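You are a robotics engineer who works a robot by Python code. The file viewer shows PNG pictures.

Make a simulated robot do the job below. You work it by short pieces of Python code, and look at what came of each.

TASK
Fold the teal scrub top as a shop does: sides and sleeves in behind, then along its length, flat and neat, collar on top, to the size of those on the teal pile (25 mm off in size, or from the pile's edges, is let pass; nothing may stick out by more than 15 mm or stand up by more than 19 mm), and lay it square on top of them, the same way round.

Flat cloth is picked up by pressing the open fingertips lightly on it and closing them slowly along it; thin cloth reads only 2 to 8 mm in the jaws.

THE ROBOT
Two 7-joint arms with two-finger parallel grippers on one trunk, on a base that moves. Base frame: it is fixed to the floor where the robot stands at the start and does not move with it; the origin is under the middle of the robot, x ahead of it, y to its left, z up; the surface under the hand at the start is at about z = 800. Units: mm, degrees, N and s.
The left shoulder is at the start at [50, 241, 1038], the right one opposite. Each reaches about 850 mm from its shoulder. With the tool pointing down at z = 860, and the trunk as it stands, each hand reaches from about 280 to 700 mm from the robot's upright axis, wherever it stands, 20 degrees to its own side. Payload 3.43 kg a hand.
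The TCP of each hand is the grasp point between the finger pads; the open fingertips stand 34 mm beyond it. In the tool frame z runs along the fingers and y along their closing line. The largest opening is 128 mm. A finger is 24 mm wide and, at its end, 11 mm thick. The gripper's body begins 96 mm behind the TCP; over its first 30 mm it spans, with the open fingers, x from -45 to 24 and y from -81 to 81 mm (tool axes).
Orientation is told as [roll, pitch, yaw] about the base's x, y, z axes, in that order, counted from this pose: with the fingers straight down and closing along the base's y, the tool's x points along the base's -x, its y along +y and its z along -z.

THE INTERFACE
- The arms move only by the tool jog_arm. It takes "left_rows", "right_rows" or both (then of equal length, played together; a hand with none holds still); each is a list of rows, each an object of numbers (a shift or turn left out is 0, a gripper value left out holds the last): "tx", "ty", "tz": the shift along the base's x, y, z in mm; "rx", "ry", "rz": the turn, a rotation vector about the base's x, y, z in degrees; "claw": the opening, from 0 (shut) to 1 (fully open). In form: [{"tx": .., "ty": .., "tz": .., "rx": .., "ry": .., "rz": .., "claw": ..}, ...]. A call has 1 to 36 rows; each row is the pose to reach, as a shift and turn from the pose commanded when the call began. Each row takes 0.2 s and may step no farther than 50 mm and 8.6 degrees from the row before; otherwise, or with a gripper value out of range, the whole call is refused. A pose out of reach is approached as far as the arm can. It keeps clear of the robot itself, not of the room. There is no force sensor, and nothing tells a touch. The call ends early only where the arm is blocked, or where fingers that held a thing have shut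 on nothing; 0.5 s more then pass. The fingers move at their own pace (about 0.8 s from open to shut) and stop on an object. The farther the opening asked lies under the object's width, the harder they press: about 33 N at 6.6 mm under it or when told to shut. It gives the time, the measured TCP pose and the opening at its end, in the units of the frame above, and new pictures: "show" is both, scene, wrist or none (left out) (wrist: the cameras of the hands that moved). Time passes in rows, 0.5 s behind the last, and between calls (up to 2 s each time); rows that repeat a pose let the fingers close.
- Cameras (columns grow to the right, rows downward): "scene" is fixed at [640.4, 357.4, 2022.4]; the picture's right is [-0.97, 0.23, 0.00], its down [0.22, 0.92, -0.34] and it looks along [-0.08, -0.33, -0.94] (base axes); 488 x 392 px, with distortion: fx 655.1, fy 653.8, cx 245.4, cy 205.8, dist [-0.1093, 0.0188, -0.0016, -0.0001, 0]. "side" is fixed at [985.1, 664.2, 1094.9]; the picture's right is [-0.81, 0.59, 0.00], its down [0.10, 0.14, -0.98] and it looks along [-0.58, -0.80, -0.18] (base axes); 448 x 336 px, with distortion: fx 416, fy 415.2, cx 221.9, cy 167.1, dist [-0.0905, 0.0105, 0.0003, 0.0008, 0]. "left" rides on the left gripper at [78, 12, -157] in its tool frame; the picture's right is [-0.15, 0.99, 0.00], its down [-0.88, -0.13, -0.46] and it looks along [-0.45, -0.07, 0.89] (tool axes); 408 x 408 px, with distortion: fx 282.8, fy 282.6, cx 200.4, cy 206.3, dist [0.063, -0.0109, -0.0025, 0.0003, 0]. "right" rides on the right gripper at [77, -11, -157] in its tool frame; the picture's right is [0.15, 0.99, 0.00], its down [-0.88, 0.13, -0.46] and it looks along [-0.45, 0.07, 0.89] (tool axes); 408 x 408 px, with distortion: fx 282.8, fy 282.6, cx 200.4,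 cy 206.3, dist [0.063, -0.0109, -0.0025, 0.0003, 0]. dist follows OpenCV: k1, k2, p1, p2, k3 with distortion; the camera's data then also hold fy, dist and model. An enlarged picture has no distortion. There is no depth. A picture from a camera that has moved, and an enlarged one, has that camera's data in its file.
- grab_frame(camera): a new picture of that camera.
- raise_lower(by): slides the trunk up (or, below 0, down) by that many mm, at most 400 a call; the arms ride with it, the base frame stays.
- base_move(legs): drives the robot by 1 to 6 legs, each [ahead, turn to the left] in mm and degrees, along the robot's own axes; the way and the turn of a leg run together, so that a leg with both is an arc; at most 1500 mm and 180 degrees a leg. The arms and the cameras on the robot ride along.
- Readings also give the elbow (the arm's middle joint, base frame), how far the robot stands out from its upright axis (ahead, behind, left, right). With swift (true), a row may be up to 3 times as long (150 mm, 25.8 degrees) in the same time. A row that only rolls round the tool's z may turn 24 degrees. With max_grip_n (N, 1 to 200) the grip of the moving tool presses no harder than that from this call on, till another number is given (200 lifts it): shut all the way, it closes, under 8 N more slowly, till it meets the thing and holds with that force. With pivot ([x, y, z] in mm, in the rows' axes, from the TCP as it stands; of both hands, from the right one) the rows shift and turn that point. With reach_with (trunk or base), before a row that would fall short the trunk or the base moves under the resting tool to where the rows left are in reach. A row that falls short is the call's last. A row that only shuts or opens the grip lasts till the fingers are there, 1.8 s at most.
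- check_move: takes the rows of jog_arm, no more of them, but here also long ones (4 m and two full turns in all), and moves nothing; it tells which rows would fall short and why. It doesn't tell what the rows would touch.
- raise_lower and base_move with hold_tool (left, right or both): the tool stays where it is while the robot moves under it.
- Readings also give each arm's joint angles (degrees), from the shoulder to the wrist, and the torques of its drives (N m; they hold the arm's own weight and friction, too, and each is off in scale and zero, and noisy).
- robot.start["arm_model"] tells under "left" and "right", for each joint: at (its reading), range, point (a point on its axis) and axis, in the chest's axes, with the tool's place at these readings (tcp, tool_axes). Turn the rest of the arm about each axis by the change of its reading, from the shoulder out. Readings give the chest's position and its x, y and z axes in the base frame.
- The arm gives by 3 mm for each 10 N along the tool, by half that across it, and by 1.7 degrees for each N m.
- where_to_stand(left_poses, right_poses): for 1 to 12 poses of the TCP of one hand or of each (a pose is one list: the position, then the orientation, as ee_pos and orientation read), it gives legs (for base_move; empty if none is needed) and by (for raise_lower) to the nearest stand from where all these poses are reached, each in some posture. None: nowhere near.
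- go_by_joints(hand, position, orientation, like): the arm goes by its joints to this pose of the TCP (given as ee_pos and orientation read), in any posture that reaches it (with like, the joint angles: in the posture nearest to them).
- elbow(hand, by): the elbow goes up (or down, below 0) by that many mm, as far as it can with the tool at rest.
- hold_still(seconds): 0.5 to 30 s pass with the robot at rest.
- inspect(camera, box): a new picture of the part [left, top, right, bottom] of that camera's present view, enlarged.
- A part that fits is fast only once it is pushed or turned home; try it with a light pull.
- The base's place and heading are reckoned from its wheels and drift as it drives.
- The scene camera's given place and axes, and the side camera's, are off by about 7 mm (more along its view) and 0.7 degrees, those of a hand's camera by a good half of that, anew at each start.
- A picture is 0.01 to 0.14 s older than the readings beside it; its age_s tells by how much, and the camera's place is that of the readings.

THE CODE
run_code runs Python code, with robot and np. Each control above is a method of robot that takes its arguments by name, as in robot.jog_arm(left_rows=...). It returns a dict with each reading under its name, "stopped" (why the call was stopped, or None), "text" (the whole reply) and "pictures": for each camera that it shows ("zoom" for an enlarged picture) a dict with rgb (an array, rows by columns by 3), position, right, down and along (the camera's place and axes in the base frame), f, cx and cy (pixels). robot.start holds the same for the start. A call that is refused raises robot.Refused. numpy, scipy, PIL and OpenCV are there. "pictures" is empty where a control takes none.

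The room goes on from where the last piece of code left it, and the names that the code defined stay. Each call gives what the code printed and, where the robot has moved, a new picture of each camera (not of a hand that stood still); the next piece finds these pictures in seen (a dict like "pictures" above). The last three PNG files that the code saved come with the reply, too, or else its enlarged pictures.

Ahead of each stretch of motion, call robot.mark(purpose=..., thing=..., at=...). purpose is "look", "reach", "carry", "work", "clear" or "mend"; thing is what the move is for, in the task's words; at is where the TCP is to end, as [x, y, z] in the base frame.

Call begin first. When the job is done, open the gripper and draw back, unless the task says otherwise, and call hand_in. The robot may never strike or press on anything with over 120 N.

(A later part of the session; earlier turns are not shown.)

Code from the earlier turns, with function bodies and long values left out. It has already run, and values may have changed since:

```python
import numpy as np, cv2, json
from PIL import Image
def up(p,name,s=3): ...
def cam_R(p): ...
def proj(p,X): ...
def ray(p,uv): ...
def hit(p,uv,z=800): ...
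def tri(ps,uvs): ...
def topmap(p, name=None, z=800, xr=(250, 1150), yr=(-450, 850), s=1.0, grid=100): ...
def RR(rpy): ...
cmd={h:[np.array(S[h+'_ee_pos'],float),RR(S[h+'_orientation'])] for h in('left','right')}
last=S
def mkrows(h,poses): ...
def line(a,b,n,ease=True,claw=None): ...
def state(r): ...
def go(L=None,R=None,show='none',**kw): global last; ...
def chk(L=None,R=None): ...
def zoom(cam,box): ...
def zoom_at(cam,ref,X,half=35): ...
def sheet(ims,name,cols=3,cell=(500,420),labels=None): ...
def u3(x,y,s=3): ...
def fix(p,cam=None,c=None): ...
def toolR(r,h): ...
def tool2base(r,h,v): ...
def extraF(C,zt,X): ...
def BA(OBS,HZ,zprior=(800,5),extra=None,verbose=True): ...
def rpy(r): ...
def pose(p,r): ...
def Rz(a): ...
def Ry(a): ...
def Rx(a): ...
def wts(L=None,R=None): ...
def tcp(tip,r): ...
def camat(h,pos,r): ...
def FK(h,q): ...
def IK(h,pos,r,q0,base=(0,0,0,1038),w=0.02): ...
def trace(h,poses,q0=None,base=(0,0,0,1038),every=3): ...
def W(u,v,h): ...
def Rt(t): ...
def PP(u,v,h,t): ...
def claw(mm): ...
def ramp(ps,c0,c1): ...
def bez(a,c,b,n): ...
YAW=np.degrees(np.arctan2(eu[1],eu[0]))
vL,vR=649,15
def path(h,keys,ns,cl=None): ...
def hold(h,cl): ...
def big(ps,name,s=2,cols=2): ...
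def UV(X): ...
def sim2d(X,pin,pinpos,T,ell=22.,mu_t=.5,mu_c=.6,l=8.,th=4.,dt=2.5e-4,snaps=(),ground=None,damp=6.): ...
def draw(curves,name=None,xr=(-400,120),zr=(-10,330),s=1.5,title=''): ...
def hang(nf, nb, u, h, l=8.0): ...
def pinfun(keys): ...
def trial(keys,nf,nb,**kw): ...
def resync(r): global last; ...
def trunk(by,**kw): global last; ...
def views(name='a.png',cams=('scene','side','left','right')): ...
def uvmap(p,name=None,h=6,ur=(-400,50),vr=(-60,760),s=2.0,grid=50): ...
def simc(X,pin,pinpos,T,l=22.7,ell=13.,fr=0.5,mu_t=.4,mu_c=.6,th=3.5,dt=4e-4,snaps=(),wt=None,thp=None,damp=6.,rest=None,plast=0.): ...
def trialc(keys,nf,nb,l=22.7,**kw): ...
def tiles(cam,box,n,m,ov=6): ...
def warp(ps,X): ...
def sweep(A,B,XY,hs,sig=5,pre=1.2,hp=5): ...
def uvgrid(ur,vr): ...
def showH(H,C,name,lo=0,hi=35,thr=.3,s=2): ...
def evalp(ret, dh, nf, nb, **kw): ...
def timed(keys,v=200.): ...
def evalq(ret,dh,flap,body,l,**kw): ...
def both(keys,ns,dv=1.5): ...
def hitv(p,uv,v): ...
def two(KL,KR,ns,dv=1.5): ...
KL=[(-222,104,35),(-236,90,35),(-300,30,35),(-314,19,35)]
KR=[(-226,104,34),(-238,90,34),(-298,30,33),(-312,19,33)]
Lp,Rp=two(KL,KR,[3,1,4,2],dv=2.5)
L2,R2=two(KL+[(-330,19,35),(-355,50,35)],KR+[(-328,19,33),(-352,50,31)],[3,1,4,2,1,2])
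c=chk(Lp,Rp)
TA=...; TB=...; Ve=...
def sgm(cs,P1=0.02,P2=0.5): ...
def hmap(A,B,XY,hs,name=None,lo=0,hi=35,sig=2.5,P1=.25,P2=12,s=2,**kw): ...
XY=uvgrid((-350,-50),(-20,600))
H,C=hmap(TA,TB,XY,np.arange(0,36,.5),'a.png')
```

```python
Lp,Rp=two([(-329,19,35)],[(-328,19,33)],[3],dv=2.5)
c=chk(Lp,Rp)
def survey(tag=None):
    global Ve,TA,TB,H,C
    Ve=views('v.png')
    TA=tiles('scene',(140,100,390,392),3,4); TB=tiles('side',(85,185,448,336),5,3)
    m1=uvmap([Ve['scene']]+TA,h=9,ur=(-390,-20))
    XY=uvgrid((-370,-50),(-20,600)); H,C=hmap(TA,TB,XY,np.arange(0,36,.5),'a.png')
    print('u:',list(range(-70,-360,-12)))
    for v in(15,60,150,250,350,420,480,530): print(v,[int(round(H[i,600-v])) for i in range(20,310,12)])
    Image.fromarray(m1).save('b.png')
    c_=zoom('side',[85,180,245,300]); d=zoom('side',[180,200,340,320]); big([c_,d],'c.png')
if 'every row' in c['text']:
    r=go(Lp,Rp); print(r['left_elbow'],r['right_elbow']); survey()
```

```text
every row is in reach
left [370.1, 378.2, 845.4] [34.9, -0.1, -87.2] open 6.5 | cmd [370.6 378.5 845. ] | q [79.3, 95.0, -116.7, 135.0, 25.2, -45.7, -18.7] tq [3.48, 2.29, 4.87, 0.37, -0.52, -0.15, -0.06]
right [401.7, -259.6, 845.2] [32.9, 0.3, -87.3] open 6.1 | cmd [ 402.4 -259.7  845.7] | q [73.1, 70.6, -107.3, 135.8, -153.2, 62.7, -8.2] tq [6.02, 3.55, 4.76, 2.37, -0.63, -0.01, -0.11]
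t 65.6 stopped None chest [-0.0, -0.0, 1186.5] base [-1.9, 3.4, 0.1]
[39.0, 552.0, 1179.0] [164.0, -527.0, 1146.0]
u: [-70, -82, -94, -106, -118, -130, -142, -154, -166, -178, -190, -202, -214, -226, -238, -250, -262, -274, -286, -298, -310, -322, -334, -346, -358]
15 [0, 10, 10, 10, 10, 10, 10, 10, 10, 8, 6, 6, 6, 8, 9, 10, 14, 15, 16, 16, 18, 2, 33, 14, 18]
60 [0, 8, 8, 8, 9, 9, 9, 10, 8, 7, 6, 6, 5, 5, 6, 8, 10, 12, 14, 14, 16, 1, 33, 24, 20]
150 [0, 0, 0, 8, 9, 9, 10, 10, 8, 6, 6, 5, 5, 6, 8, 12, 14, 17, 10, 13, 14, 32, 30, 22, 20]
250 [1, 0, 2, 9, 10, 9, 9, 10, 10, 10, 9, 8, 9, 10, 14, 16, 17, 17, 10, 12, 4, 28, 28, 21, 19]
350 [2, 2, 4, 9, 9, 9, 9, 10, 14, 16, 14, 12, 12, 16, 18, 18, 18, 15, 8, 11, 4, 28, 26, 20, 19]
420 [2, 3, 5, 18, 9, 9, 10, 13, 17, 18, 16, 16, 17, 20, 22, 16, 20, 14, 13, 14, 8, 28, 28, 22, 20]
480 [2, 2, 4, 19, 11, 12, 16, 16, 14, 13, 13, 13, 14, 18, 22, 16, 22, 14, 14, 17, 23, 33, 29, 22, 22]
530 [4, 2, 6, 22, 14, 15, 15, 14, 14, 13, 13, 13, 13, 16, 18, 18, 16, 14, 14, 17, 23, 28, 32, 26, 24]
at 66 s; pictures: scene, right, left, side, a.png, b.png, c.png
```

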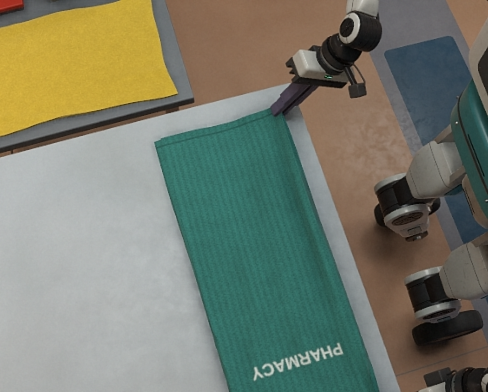

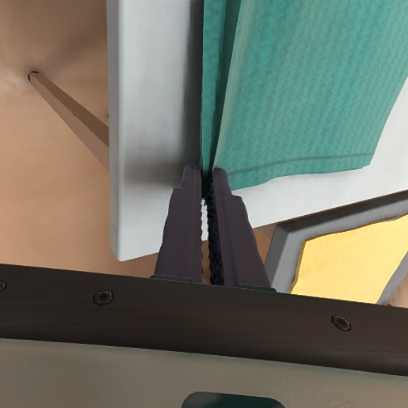

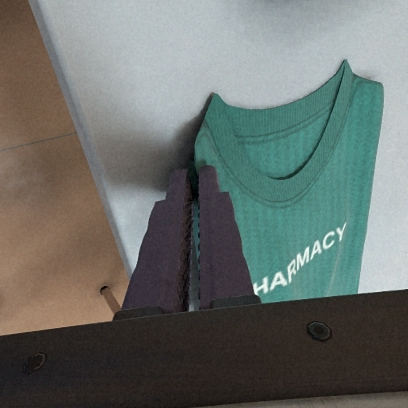

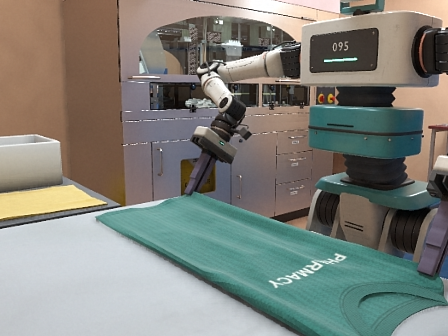

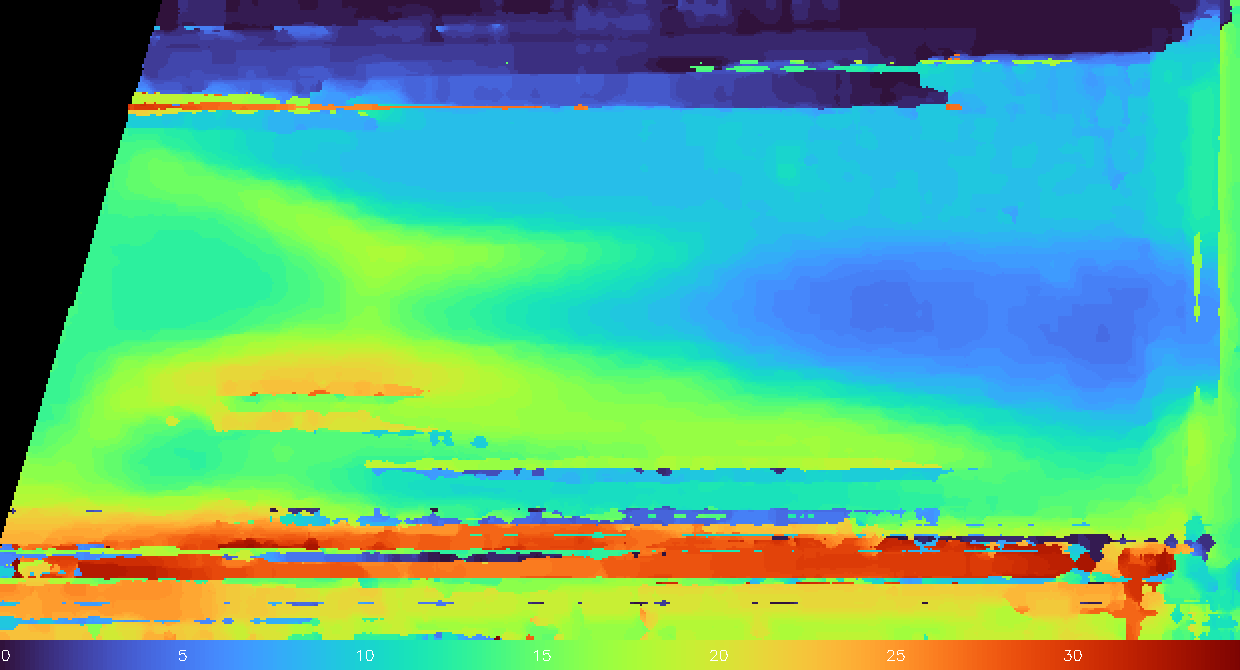

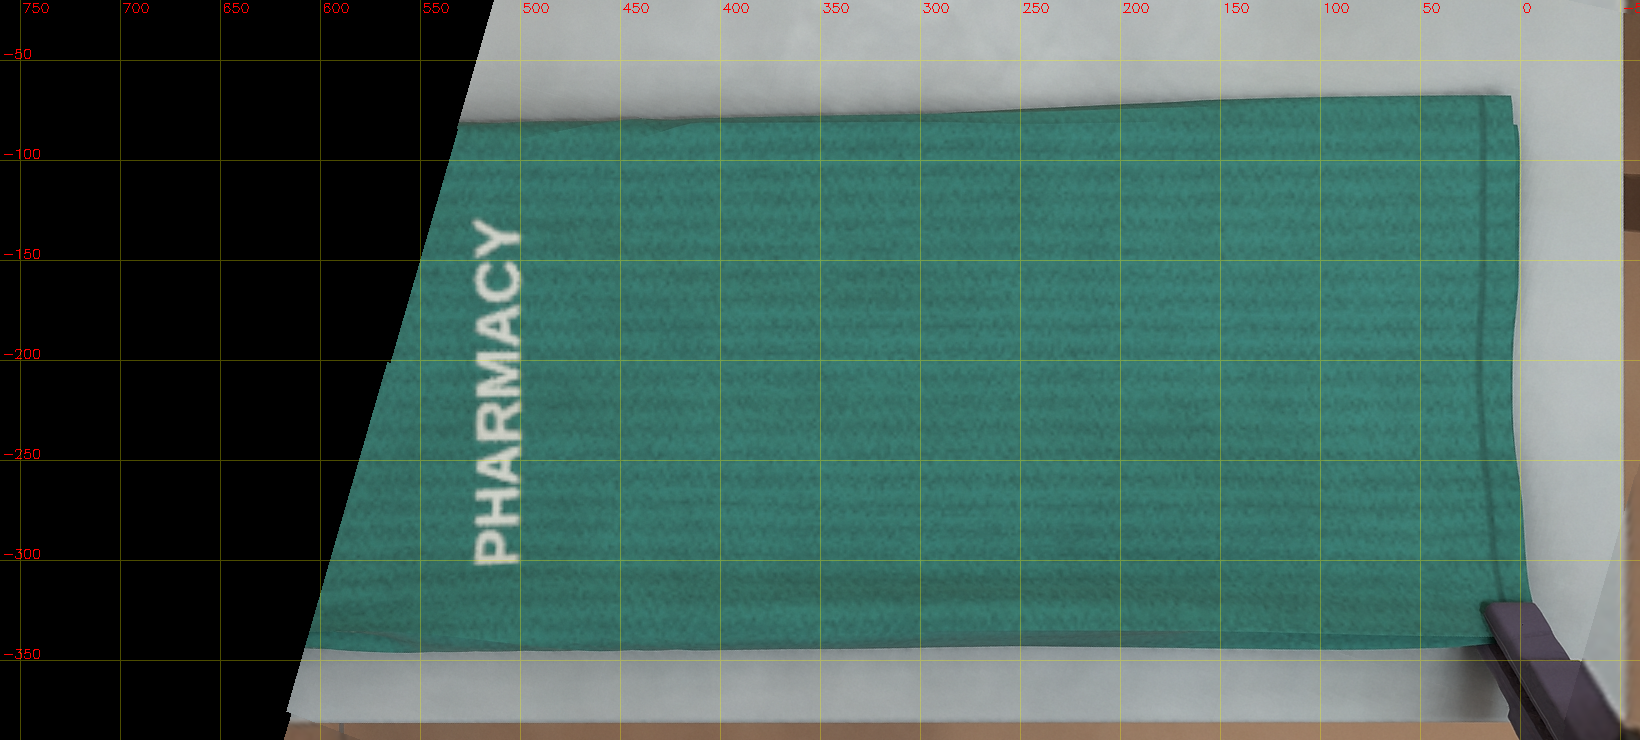

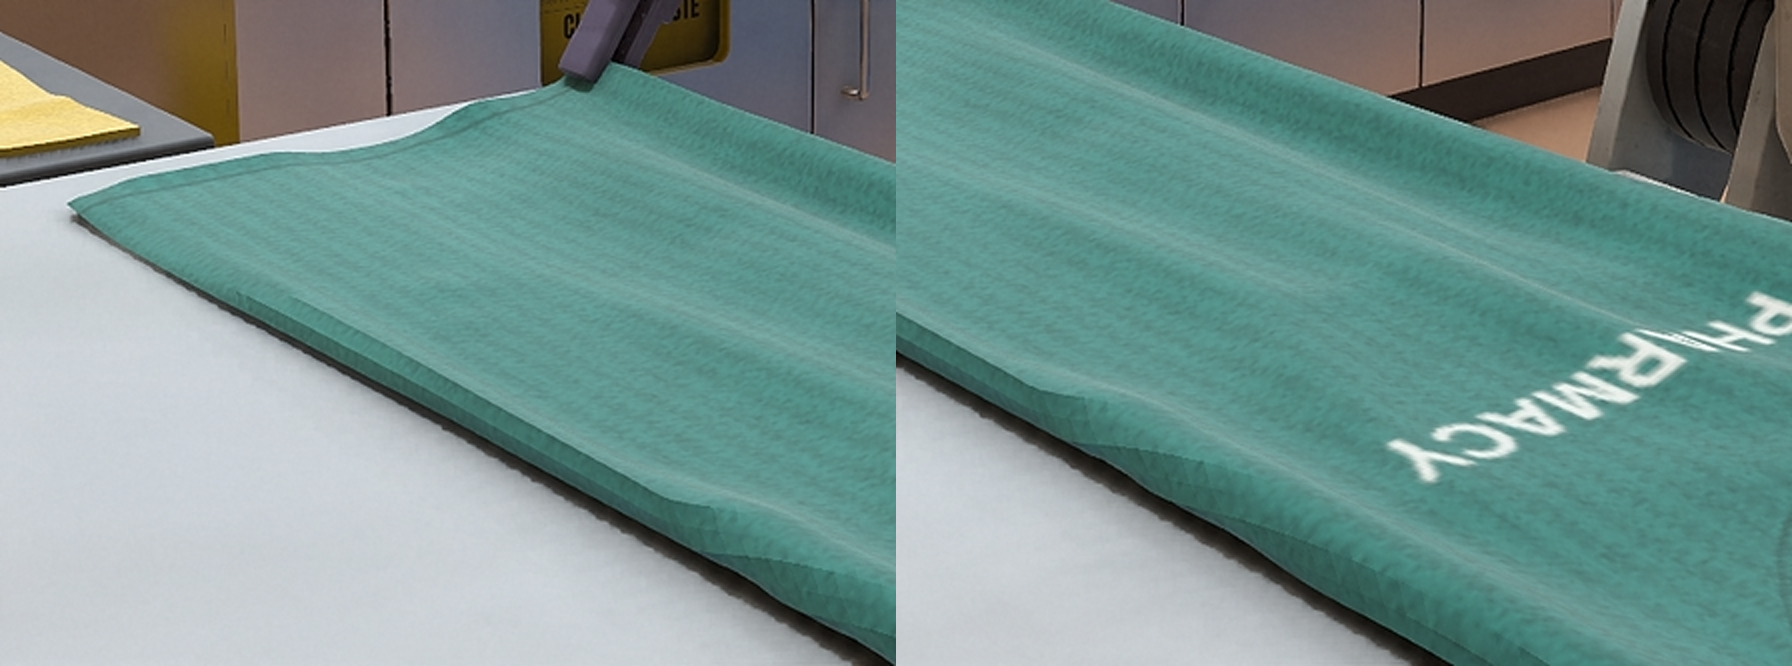

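```python
Lp,Rp=two([(-329,20,35),(-346,24,34),(-364,38,32),(-368,80,26),(-345,135,15)],[(-328,20,33),(-345,24,32),(-363,38,30),(-367,80,24),(-345,135,15)],[1,2,2,2,2],dv=2.5)
Lp=[(p,r_,claw(26)) for p,r_,_ in Lp]; Rp=[(p,r_,claw(26)) for p,r_,_ in Rp]
Lp[0]=(cmd['left'][0],cmd['left'][1],claw(26)); Rp[0]=(cmd['right'][0],cmd['right'][1],claw(26))
c=chk(Lp,Rp); trace('left',Lp,base=(0,0,0,1187),every=2)
if 'every row' in c['text']:
    robot.mark(purpose='clear',thing='teal scrub top',at=[float(v) for v in Lp[-1][0]])
    r=go(Lp,Rp); print(r['left_elbow'],r['right_elbow']); survey()
```

```text
every row is in reach
l 0 [371. 378. 845.] err 0.0 q [79, 95, -117, 135, 25, -46, -19] elb [  40.  552. 1180.]
l 2 [354. 378. 850.] err 0.0 q [79, 98, -116, 138, 26, -46, -21] elb [  23.  551. 1183.]
l 4 [337. 377. 865.] err 0.0 q [79, 102, -113, 141, 33, -49, -27] elb [   3.  548. 1188.]
l 6 [336. 377. 909.] err 0.0 q [84, 103, -102, 142, 56, -60, -39] elb [  -2.  547. 1189.]
l 8 [365. 378. 966.] err 0.0 q [93, 92, -91, 131, 81, -80, -47] elb [  61.  552. 1187.]
left [364.8, 378.4, 966.2] [15.1, 0.1, -87.4] open 26.3 | cmd [365.3 378.2 966. ] | q [94.6, 91.8, -92.9, 131.6, 80.6, -80.4, -46.8] tq [5.11, -0.49, 5.52, -1.15, -0.39, 0.04, 0.05]
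right [395.1, -260.2, 966.0] [14.9, 0.1, -87.2] open 25.9 | cmd [ 395.2 -260.1  966. ] | q [94.1, 68.6, -92.9, 131.9, -101.3, 82.3, -28.6] tq [6.47, 0.31, 5.15, 0.72, -0.5, -0.39, -0.02]
t 68.7 stopped None chest [-0.1, -0.0, 1186.9] base [-1.9, 3.4, 0.1]
[60.0, 552.0, 1187.0] [182.0, -522.0, 1195.0]
u: [-70, -82, -94, -106, -118, -130, -142, -154, -166, -178, -190, -202, -214, -226, -238, -250, -262, -274, -286, -298, -310, -322, -334, -346, -358]
15 [0, 10, 10, 10, 10, 10, 10, 10, 10, 8, 6, 6, 6, 7, 8, 10, 14, 16, 13, 11, 11, 14, 20, 14, 12]
60 [0, 8, 8, 9, 10, 10, 9, 10, 8, 6, 6, 5, 5, 5, 5, 6, 11, 14, 8, 16, 10, 14, 22, 14, 14]
150 [0, 12, 0, 9, 9, 9, 10, 10, 8, 6, 5, 5, 4, 5, 7, 12, 16, 18, 12, 6, 14, 24, 24, 14, 12]
250 [1, 0, 2, 10, 10, 9, 9, 10, 10, 14, 7, 5, 5, 6, 10, 13, 16, 18, 13, 4, 12, 26, 21, 8, 12]
350 [2, 2, 4, 9, 9, 9, 9, 10, 14, 16, 16, 9, 9, 12, 16, 17, 17, 16, 16, 10, 11, 20, 22, 16, 14]
420 [2, 2, 4, 18, 10, 9, 10, 12, 17, 18, 17, 16, 16, 20, 22, 16, 30, 13, 16, 10, 12, 18, 23, 19, 20]
480 [2, 2, 4, 10, 10, 12, 16, 16, 14, 13, 13, 13, 14, 18, 22, 16, 14, 14, 14, 16, 20, 23, 20, 14, 14]
530 [4, 2, 6, 22, 14, 15, 15, 14, 14, 13, 13, 13, 14, 18, 19, 16, 14, 13, 13, 14, 18, 18, 19, 12, 12]
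at 69 s; pictures: scene, right, left, side, a.png, b.png, c.png
```

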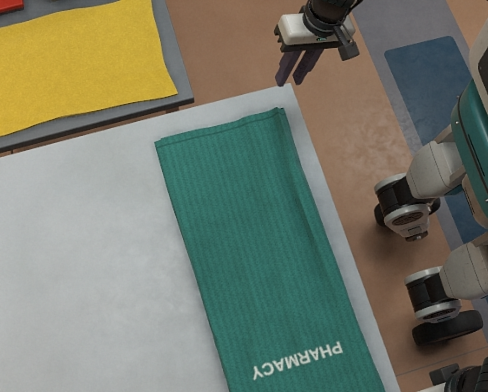

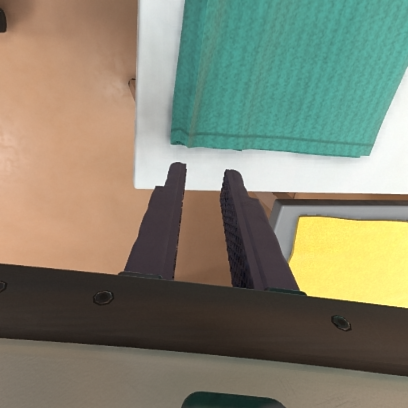

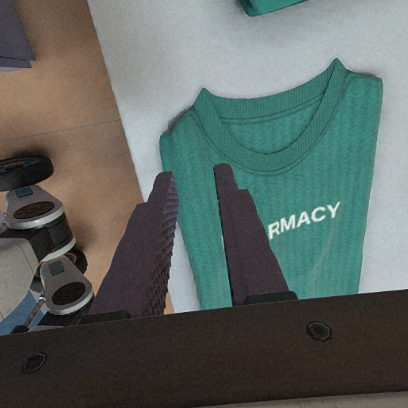

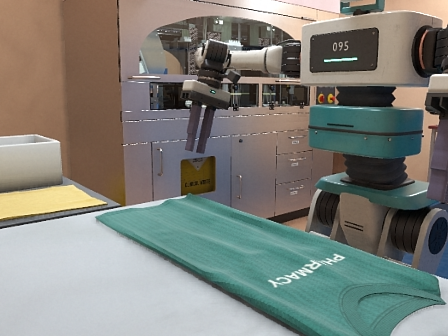

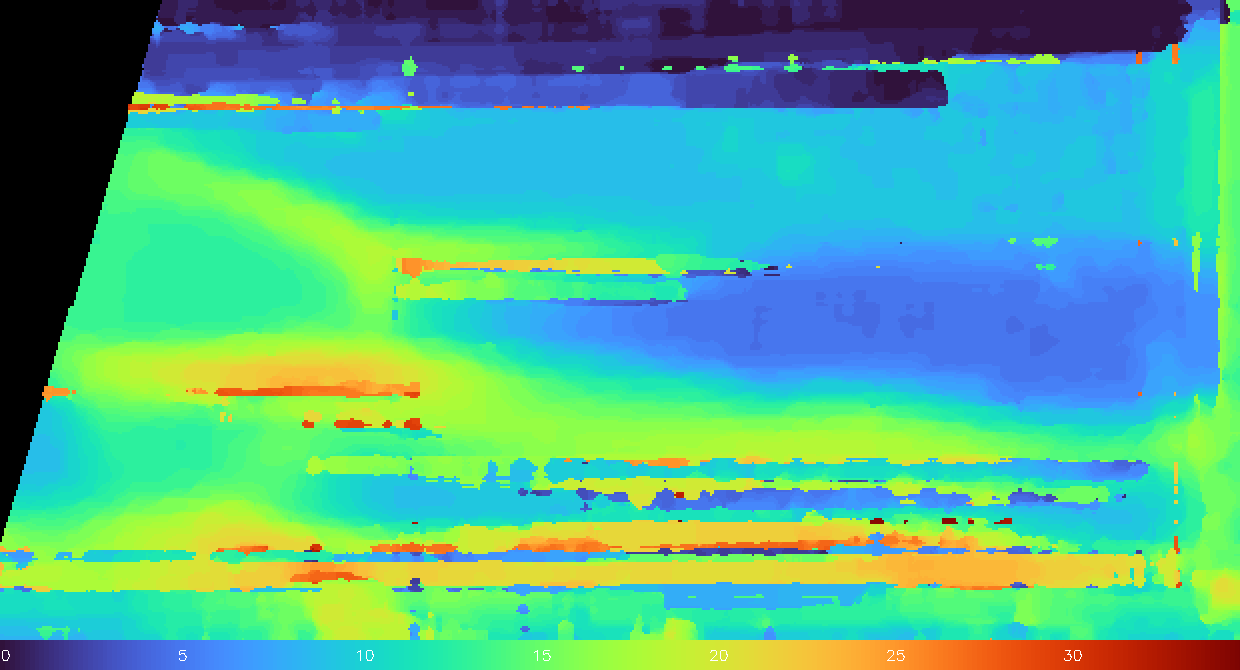

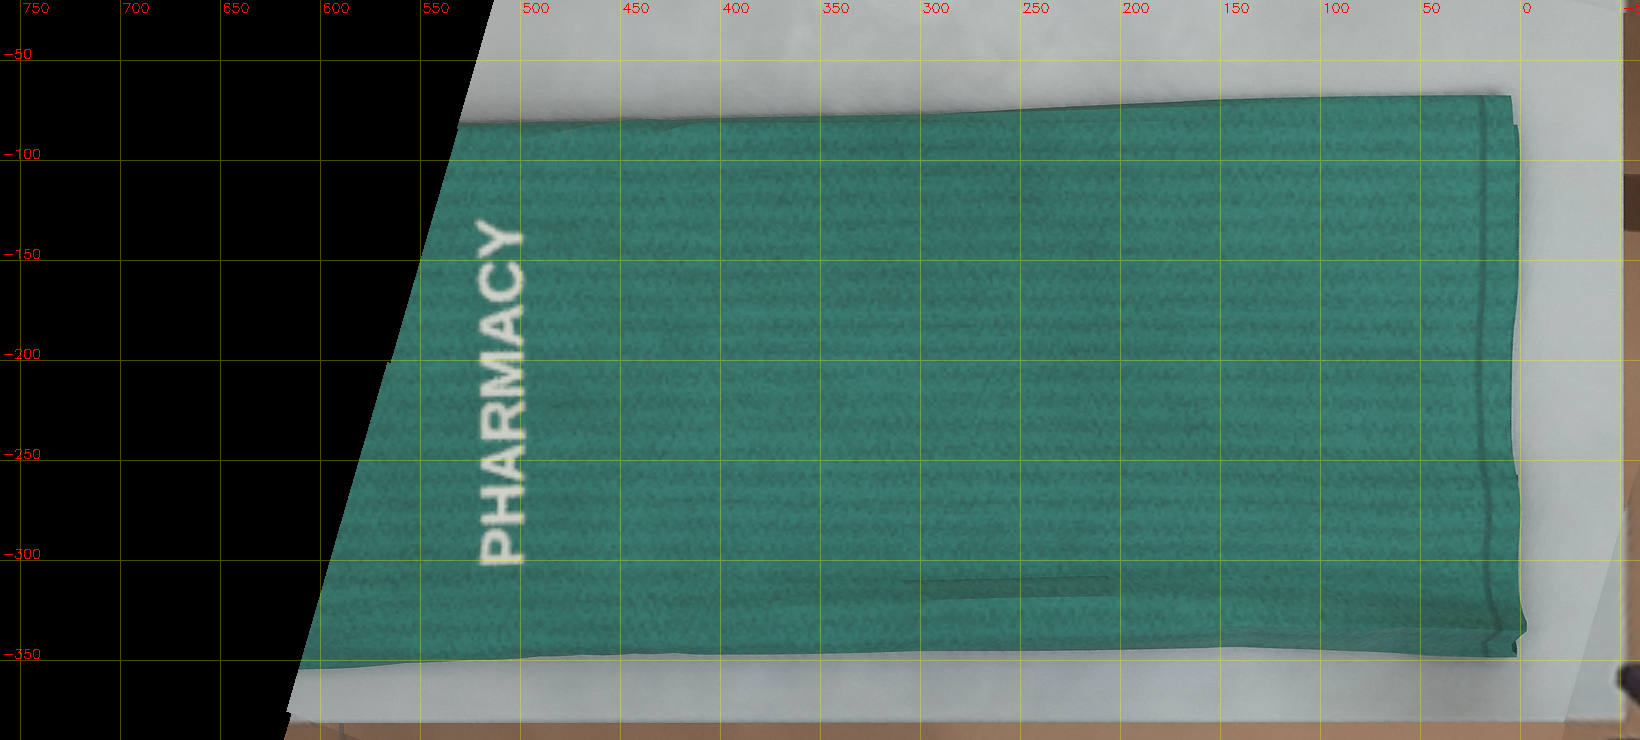

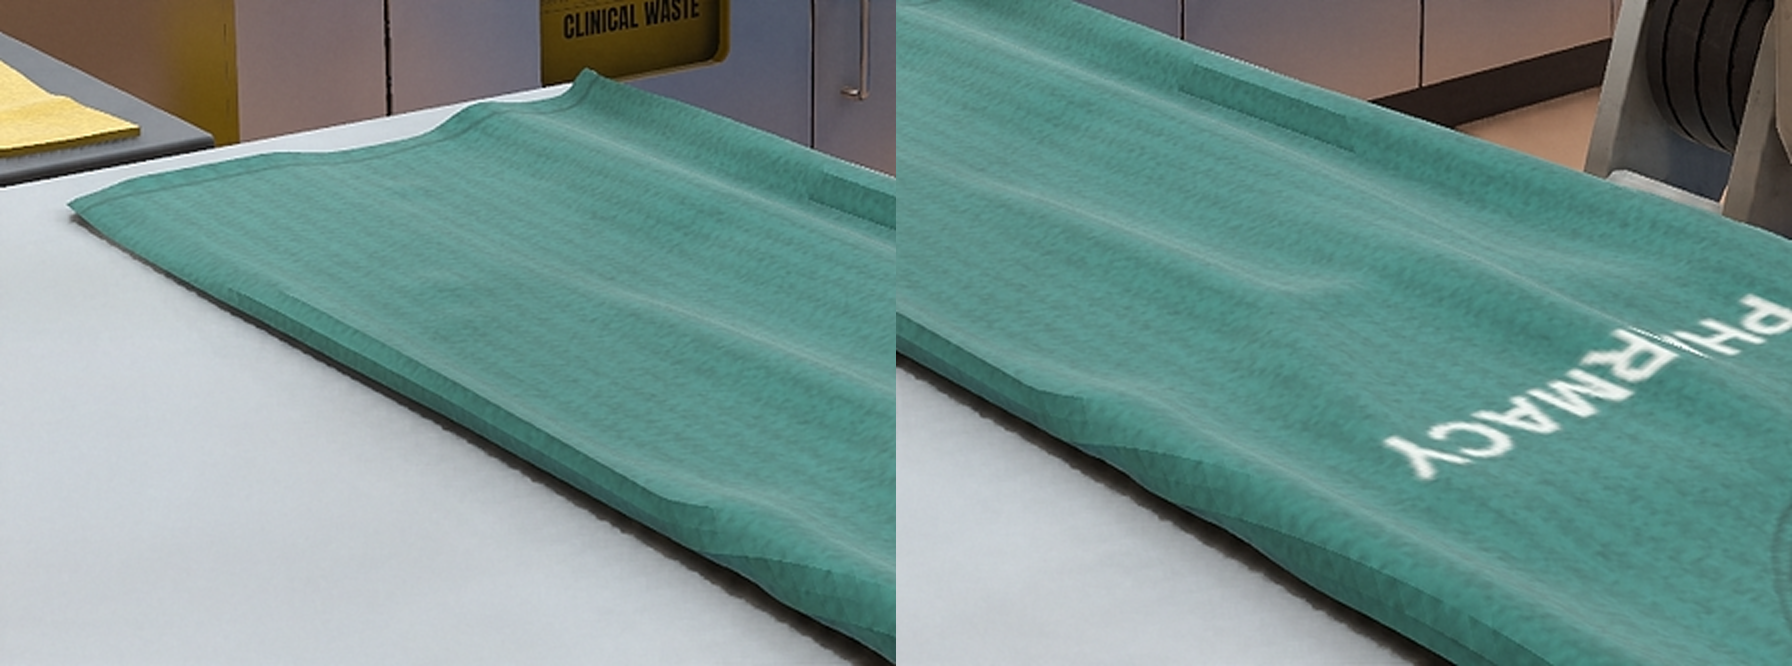

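```python
a=zoom('right',[155,70,265,180]); b=zoom('left',[140,70,270,200]); c_=zoom('side',[150,180,230,240]); d=zoom('side',[368,250,448,336])
big([a,b,c_,d],'a.png')
m2=uvmap(Ve['left'],h=9,ur=(-390,-20),vr=(380,760),s=3); m3=uvmap(Ve['right'],h=9,ur=(-390,-20),vr=(-40,160),s=3); Image.fromarray(np.hstack([m2,m3])).save('b.png')
```

```text
at 69 s; pictures: a.png, b.png
```

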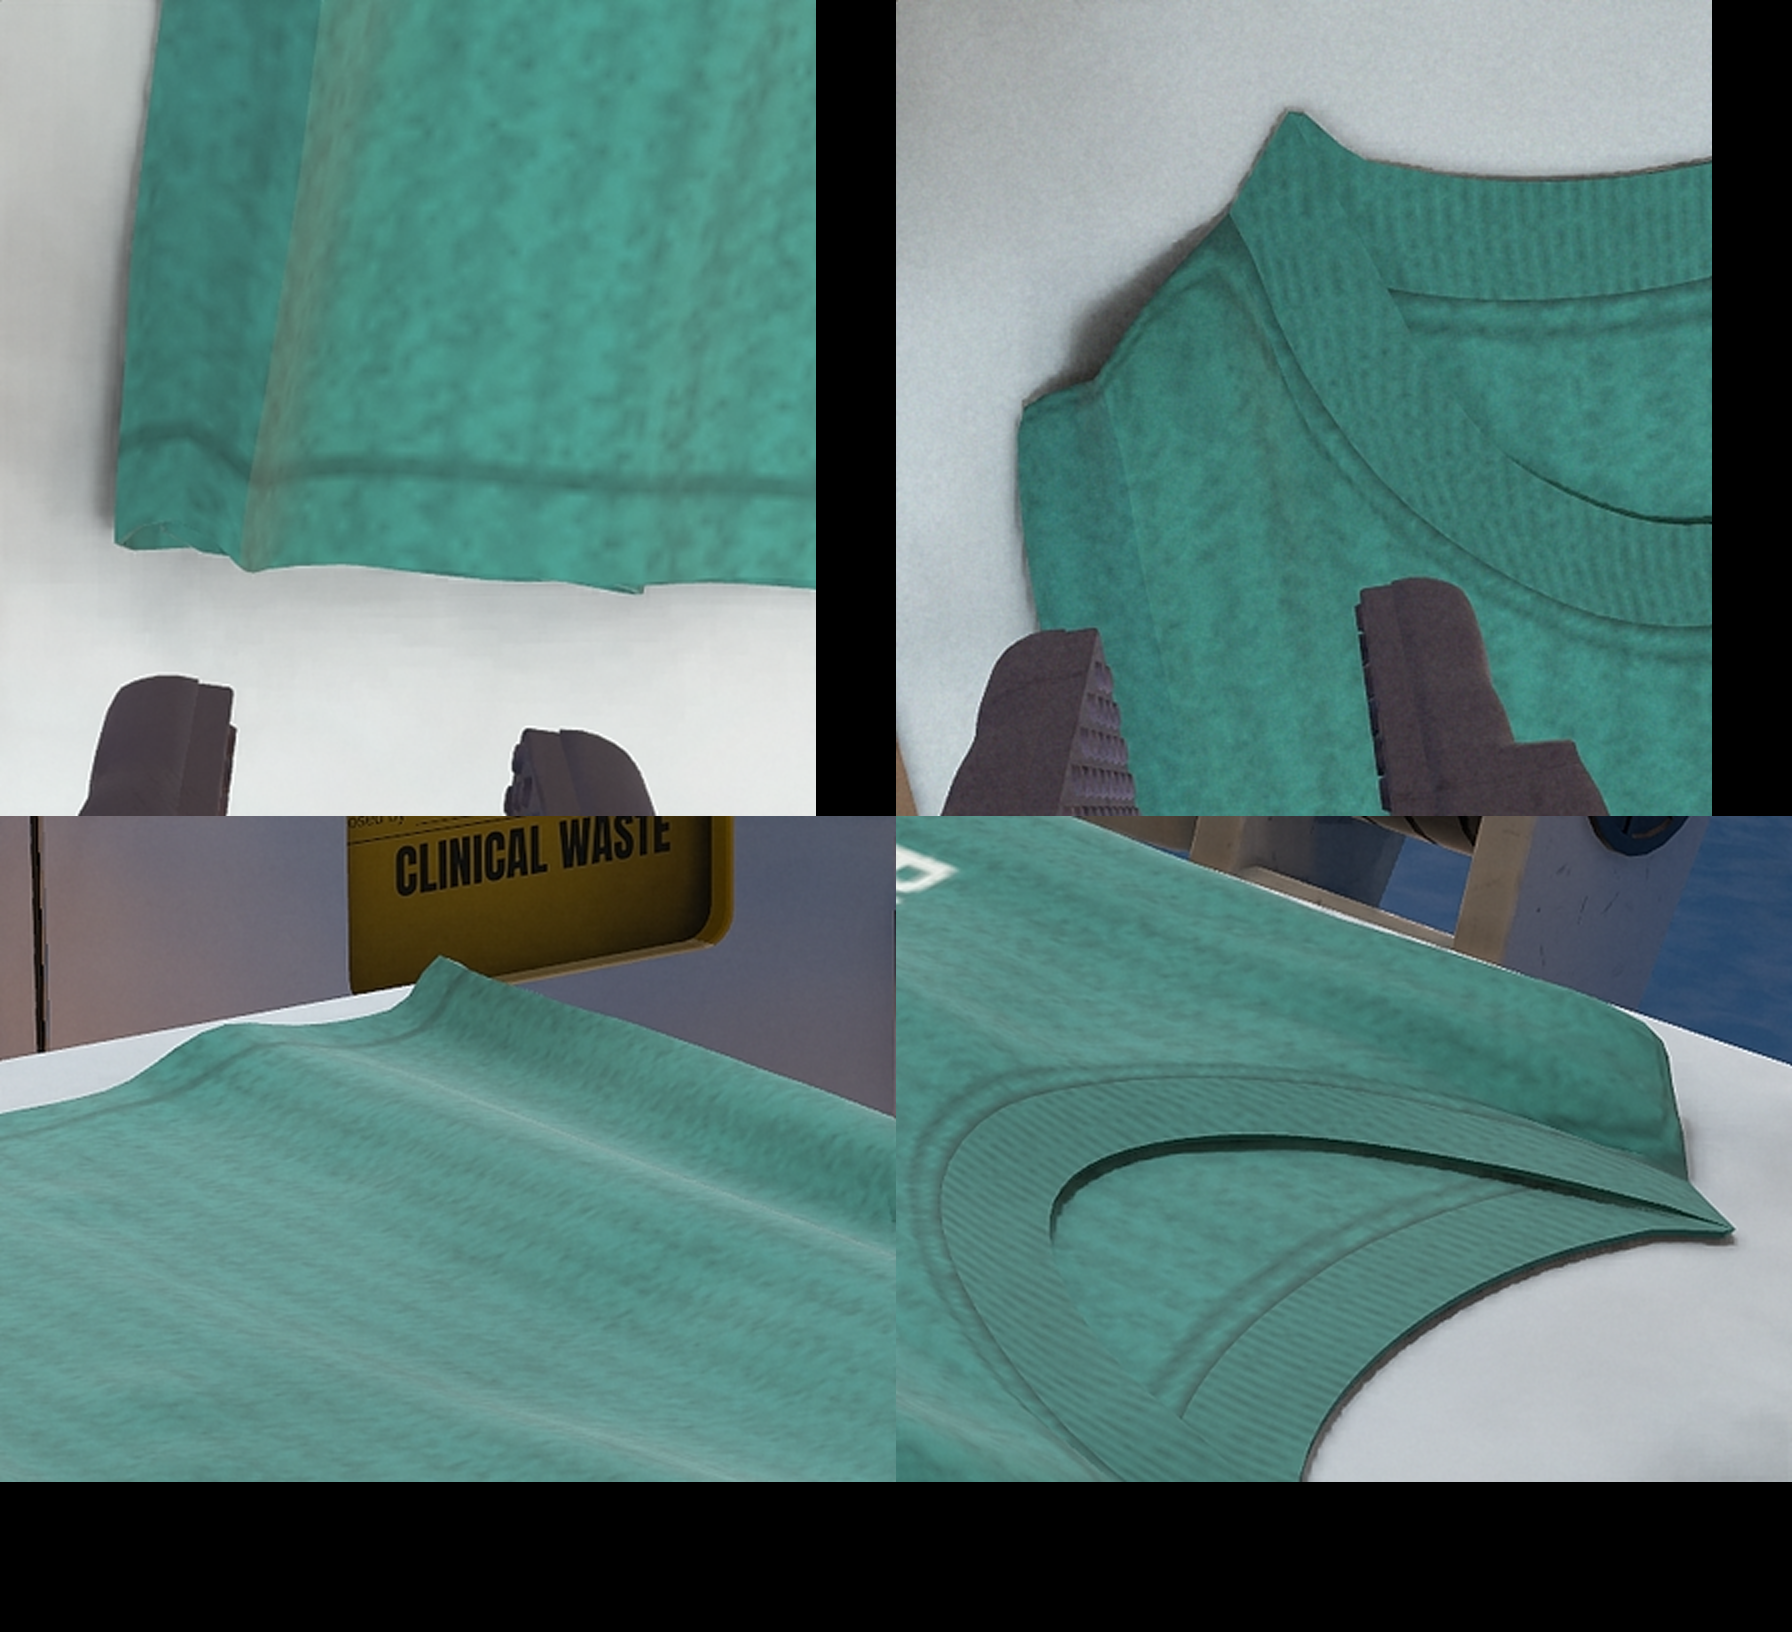

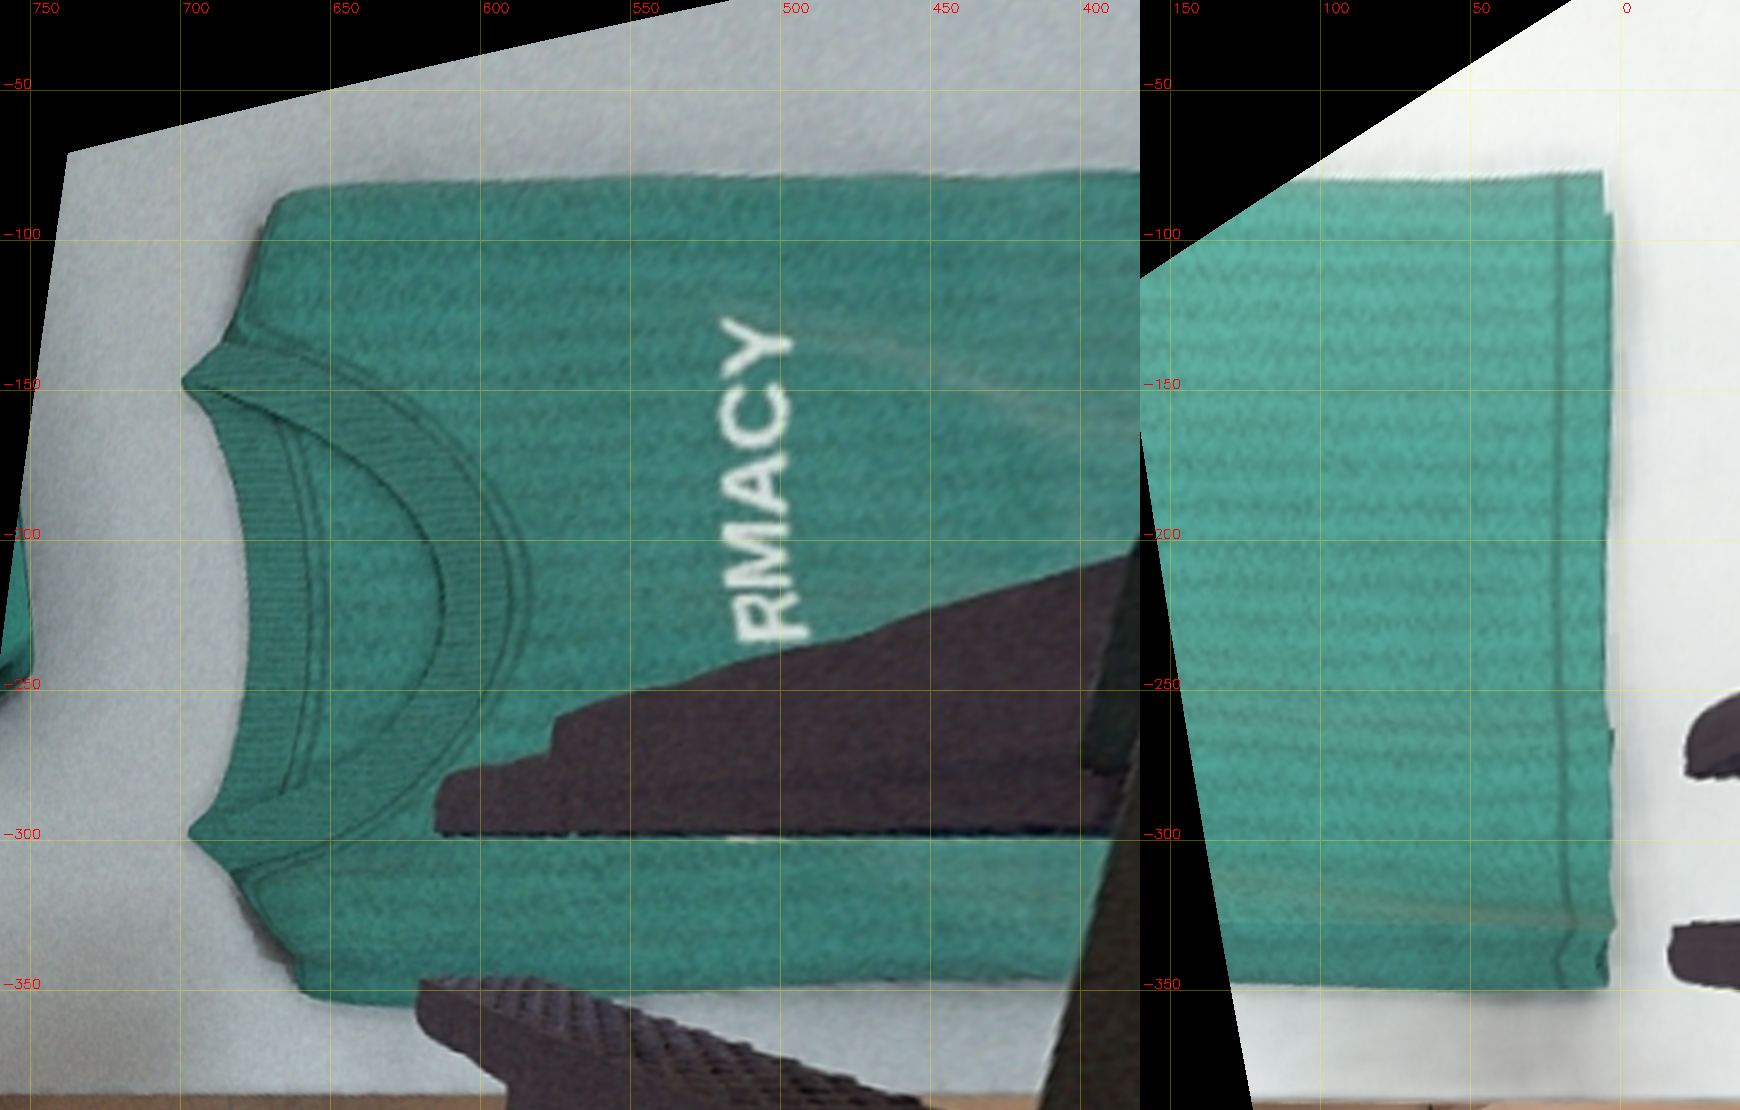

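```python
robot.mark(purpose='reach',thing='teal scrub top, middle of its length',at=[float(v) for v in W(-96,333,40)])
r=robot.base_move(legs=[[50,0]]); resync(r); state(r); print(r['stands out'])
def BS(): 
    c=last['chest position']; a=last['chest axes'][0]; return (c[0],c[1],np.degrees(np.arctan2(a[1],a[0])),c[2])
def Rq(yaw,t=0): return Rz(YAW+yaw+90)*Ry(-t)*Rz(-90)   # yaw: turn from the side-fold pose's closing line
Rp2=Rz(YAW-180)
def P2(u,v,h,r_=None): r_=Rp2 if r_ is None else r_; return (tcp(W(u,v,h),r_),r_)
uN,uF,vM=-328,-96,333
def pair(cu,cv,h,a,t=0,d=232):
    # the two fingertips about a centre, turned by a (0..90) from the pinch pose, leaning t along the closing line
    r_=Rz(YAW-90+a)*Ry(-t)*Rz(-90); c,s=np.cos(np.radians(a)),np.sin(np.radians(a))
    return (tcp(W(cu+c*d/2,cv+s*d/2,h),r_),r_),(tcp(W(cu-c*d/2,cv-s*d/2,h),r_),r_)
E=-381; vC=274
K=[(-212,333,60,0),(-212,333,8,0),(-212,333,380,0),(-290,310,385,45),(E-30,vC,380,90),(E-30,vC,245,90),(E+60,vC,215,90),(E+170,vC,130,90),(E+277,vC,18,90),(E+312,vC,30,90)]
def pairpath(K,ns):
    ps=[pair(*k) for k in K]; return path('left',[p[0] for p in ps],ns),path('right',[p[1] for p in ps],ns)
Lq,Rq_=pairpath(K,[4,1,3,2,2,1,1,1,1,1])
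trace('left',Lq,base=BS(),every=2); trace('right',Rq_,base=BS(),every=2); chk(Lq,Rq_)
```

```text
left [414.5, 378.5, 965.9] [15.1, 0.2, -87.3] open 26.3 | cmd [414.5 378.5 965.9] | q [94.6, 91.7, -93.0, 131.6, 80.5, -80.3, -46.7] tq [6.05, -1.43, 5.96, -1.44, -0.29, -0.07, -0.01]
right [444.5, -259.9, 965.6] [15.0, 0.1, -87.2] open 25.9 | cmd [ 444.5 -259.9  965.6] | q [94.0, 68.6, -93.0, 132.0, -101.5, 82.2, -28.5] tq [6.36, -0.11, 5.39, 0.39, -0.39, -0.34, -0.06]
t 70.0 stopped None chest [49.5, 0.2, 1186.9] base [48.0, 3.4, -0.1]
[430.0, 280.0, 610.0, 580.0]
l 0 [470. 302. 947.] err 0.0 q [92, 71, -94, 122, 81, -79, -58] elb [ 218.  529. 1190.]
l 2 [582. 149. 911.] err 0.0 q [88, 31, -95, 85, 87, -80, -101] elb [ 374.  386. 1177.]
l 4 [638.  72. 840.] err 0.0 q [81, 6, -96, 47, 88, -79, -135] elb [ 406.  254. 1136.]
l 6 [ 638.   72. 1088.] err 0.0 q [103, 5, -88, 44, 97, -102, -137] elb [ 401.  247. 1260.]
l 7 [ 638.   72. 1212.] err 7.1 q [116, -12, -87, 8, 96, -113, -156] elb [ 368.  157. 1319.]
l 8 [ 580.   99. 1215.] err 0.0 q [116, 11, -84, 52, 105, -114, -110] elb [ 375.  279. 1325.]
l 10 [ 422.  120. 1215.] err 0.0 q [126, 31, -86, 97, 125, -107, -37] elb [ 321.  385. 1351.]
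l 12 [ 320.  114. 1077.] err 0.0 q [126, 37, -96, 132, 122, -83, 4] elb [ 310.  414. 1337.]
l 14 [520. 124. 962.] err 0.0 q [106, 29, -110, 96, 103, -77, -24] elb [ 370.  377. 1259.]
l 16 [662. 130. 862.] err 0.0 q [88, 9, -110, 44, 104, -75, -54] elb [ 408.  274. 1171.]
r 0 [ 435. -180.  947.] err 0.0 q [91, 50, -93, 130, -103, 87, 10] elb [ 315. -465. 1190.]
r 2 [416. -19. 911.] err 0.0 q [84, 17, -92, 110, -100, 91, 69] elb [ 400. -311. 1154.]
r 4 [406.  61. 840.] err 0.0 q [75, 3, -95, 94, -105, 85, 90] elb [ 399. -238. 1105.]
r 6 [ 406.   61. 1088.] err 0.0 q [98, 1, -73, 92, -81, 107, 91] elb [ 406. -226. 1235.]
r 8 [ 386.    8. 1215.] err 0.0 q [114, 7, -67, 89, -64, 114, 67] elb [ 380. -262. 1318.]
r 10 [ 349.  -82. 1215.] err 0.0 q [115, 24, -64, 107, -55, 114, 26] elb [ 360. -350. 1316.]
r 12 [ 331. -117. 1077.] err 0.0 q [101, 36, -72, 131, -67, 102, 6] elb [ 355. -409. 1242.]
r 14 [ 531. -108.  962.] err 0.0 q [89, 28, -86, 92, -91, 93, -29] elb [ 382. -369. 1182.]
r 16 [ 673. -101.  862.] err 0.0 q [81, 3, -90, 33, -95, 82, -62] elb [ 406. -235. 1139.]
left hand would fall short: row 8 (row 8: the arm would meet the other arm; short by 34.0 mm and 0.0 degrees; another posture of the arm reaches the last pose; with reach_with the robot looks for a place from which the rows are in reach)
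at 70 s; pictures: scene, right, left, side
```

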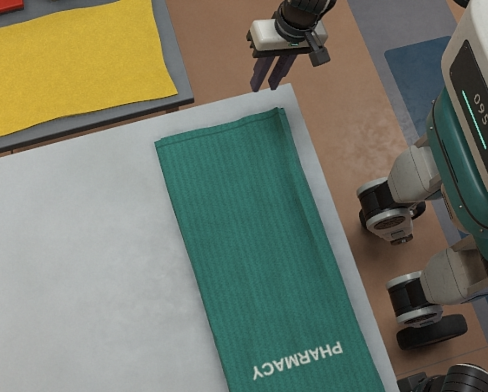

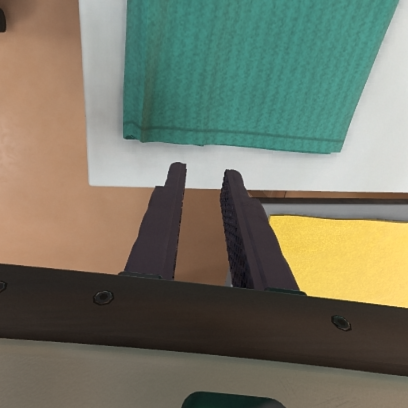

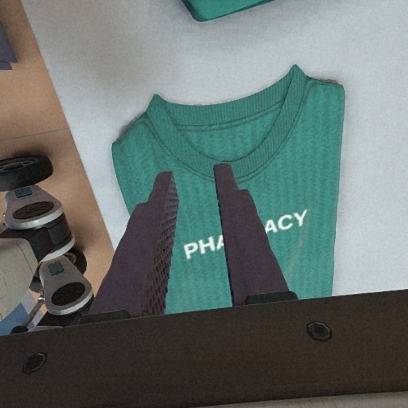

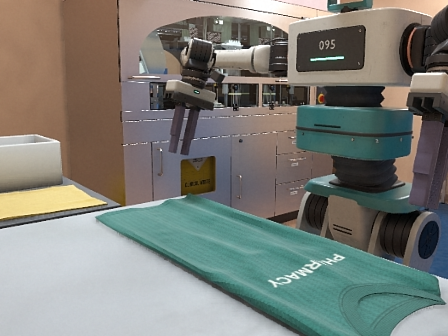

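```python
gl=P2(uF,vM,50); gr=P2(-333,175,32)
Lp=ramp(bez(cmd['left'],gl[0]+[-30,60,70],gl,14),claw(26),claw(60)); Rp=ramp(bez(cmd['right'],gr[0]+[0,-30,70],gr,14),claw(26),claw(60))
Rp+=line(Rp[-1],P2(-333,175,12),2,ease=False)+line(P2(-333,175,12),P2(-333,175,6.5),2,ease=False)
Lp+=[Lp[-1]]*4
c=chk(Lp,Rp)
if 'every row' in c['text']:
    robot.mark(purpose='work',thing='teal scrub top: press the near fold flat',at=[float(v) for v in Rp[-1][0]])
    r=go(Lp,Rp)
    c_=zoom('side',[170,175,290,265]); d=zoom('right',[110,60,310,260]); big([c_,d],'c.png')
```

```text
every row is in reach
left [637.4, 71.8, 882.4] [0.0, -0.1, -177.3] open 60.5 | cmd [637.7  72.1 882.2] | q [84.3, 7.5, -93.7, 50.7, 88.6, -83.1, -133.9] tq [17.26, 0.15, 4.79, -1.2, -0.08, -0.22, 0.01]
right [409.1, -96.3, 839.2] [-0.2, 0.1, -177.4] open 60.1 | cmd [408.3 -96.8 838.7] | q [74.3, 32.7, -94.7, 115.7, -107.8, 83.8, 81.8] tq [7.93, 0.53, 4.94, 2.29, 0.09, -0.06, -0.12]
t 74.1 stopped None chest [49.9, 0.2, 1187.3] base [48.3, 3.4, -0.1]
at 74 s; pictures: scene, right, left, side, c.png
```

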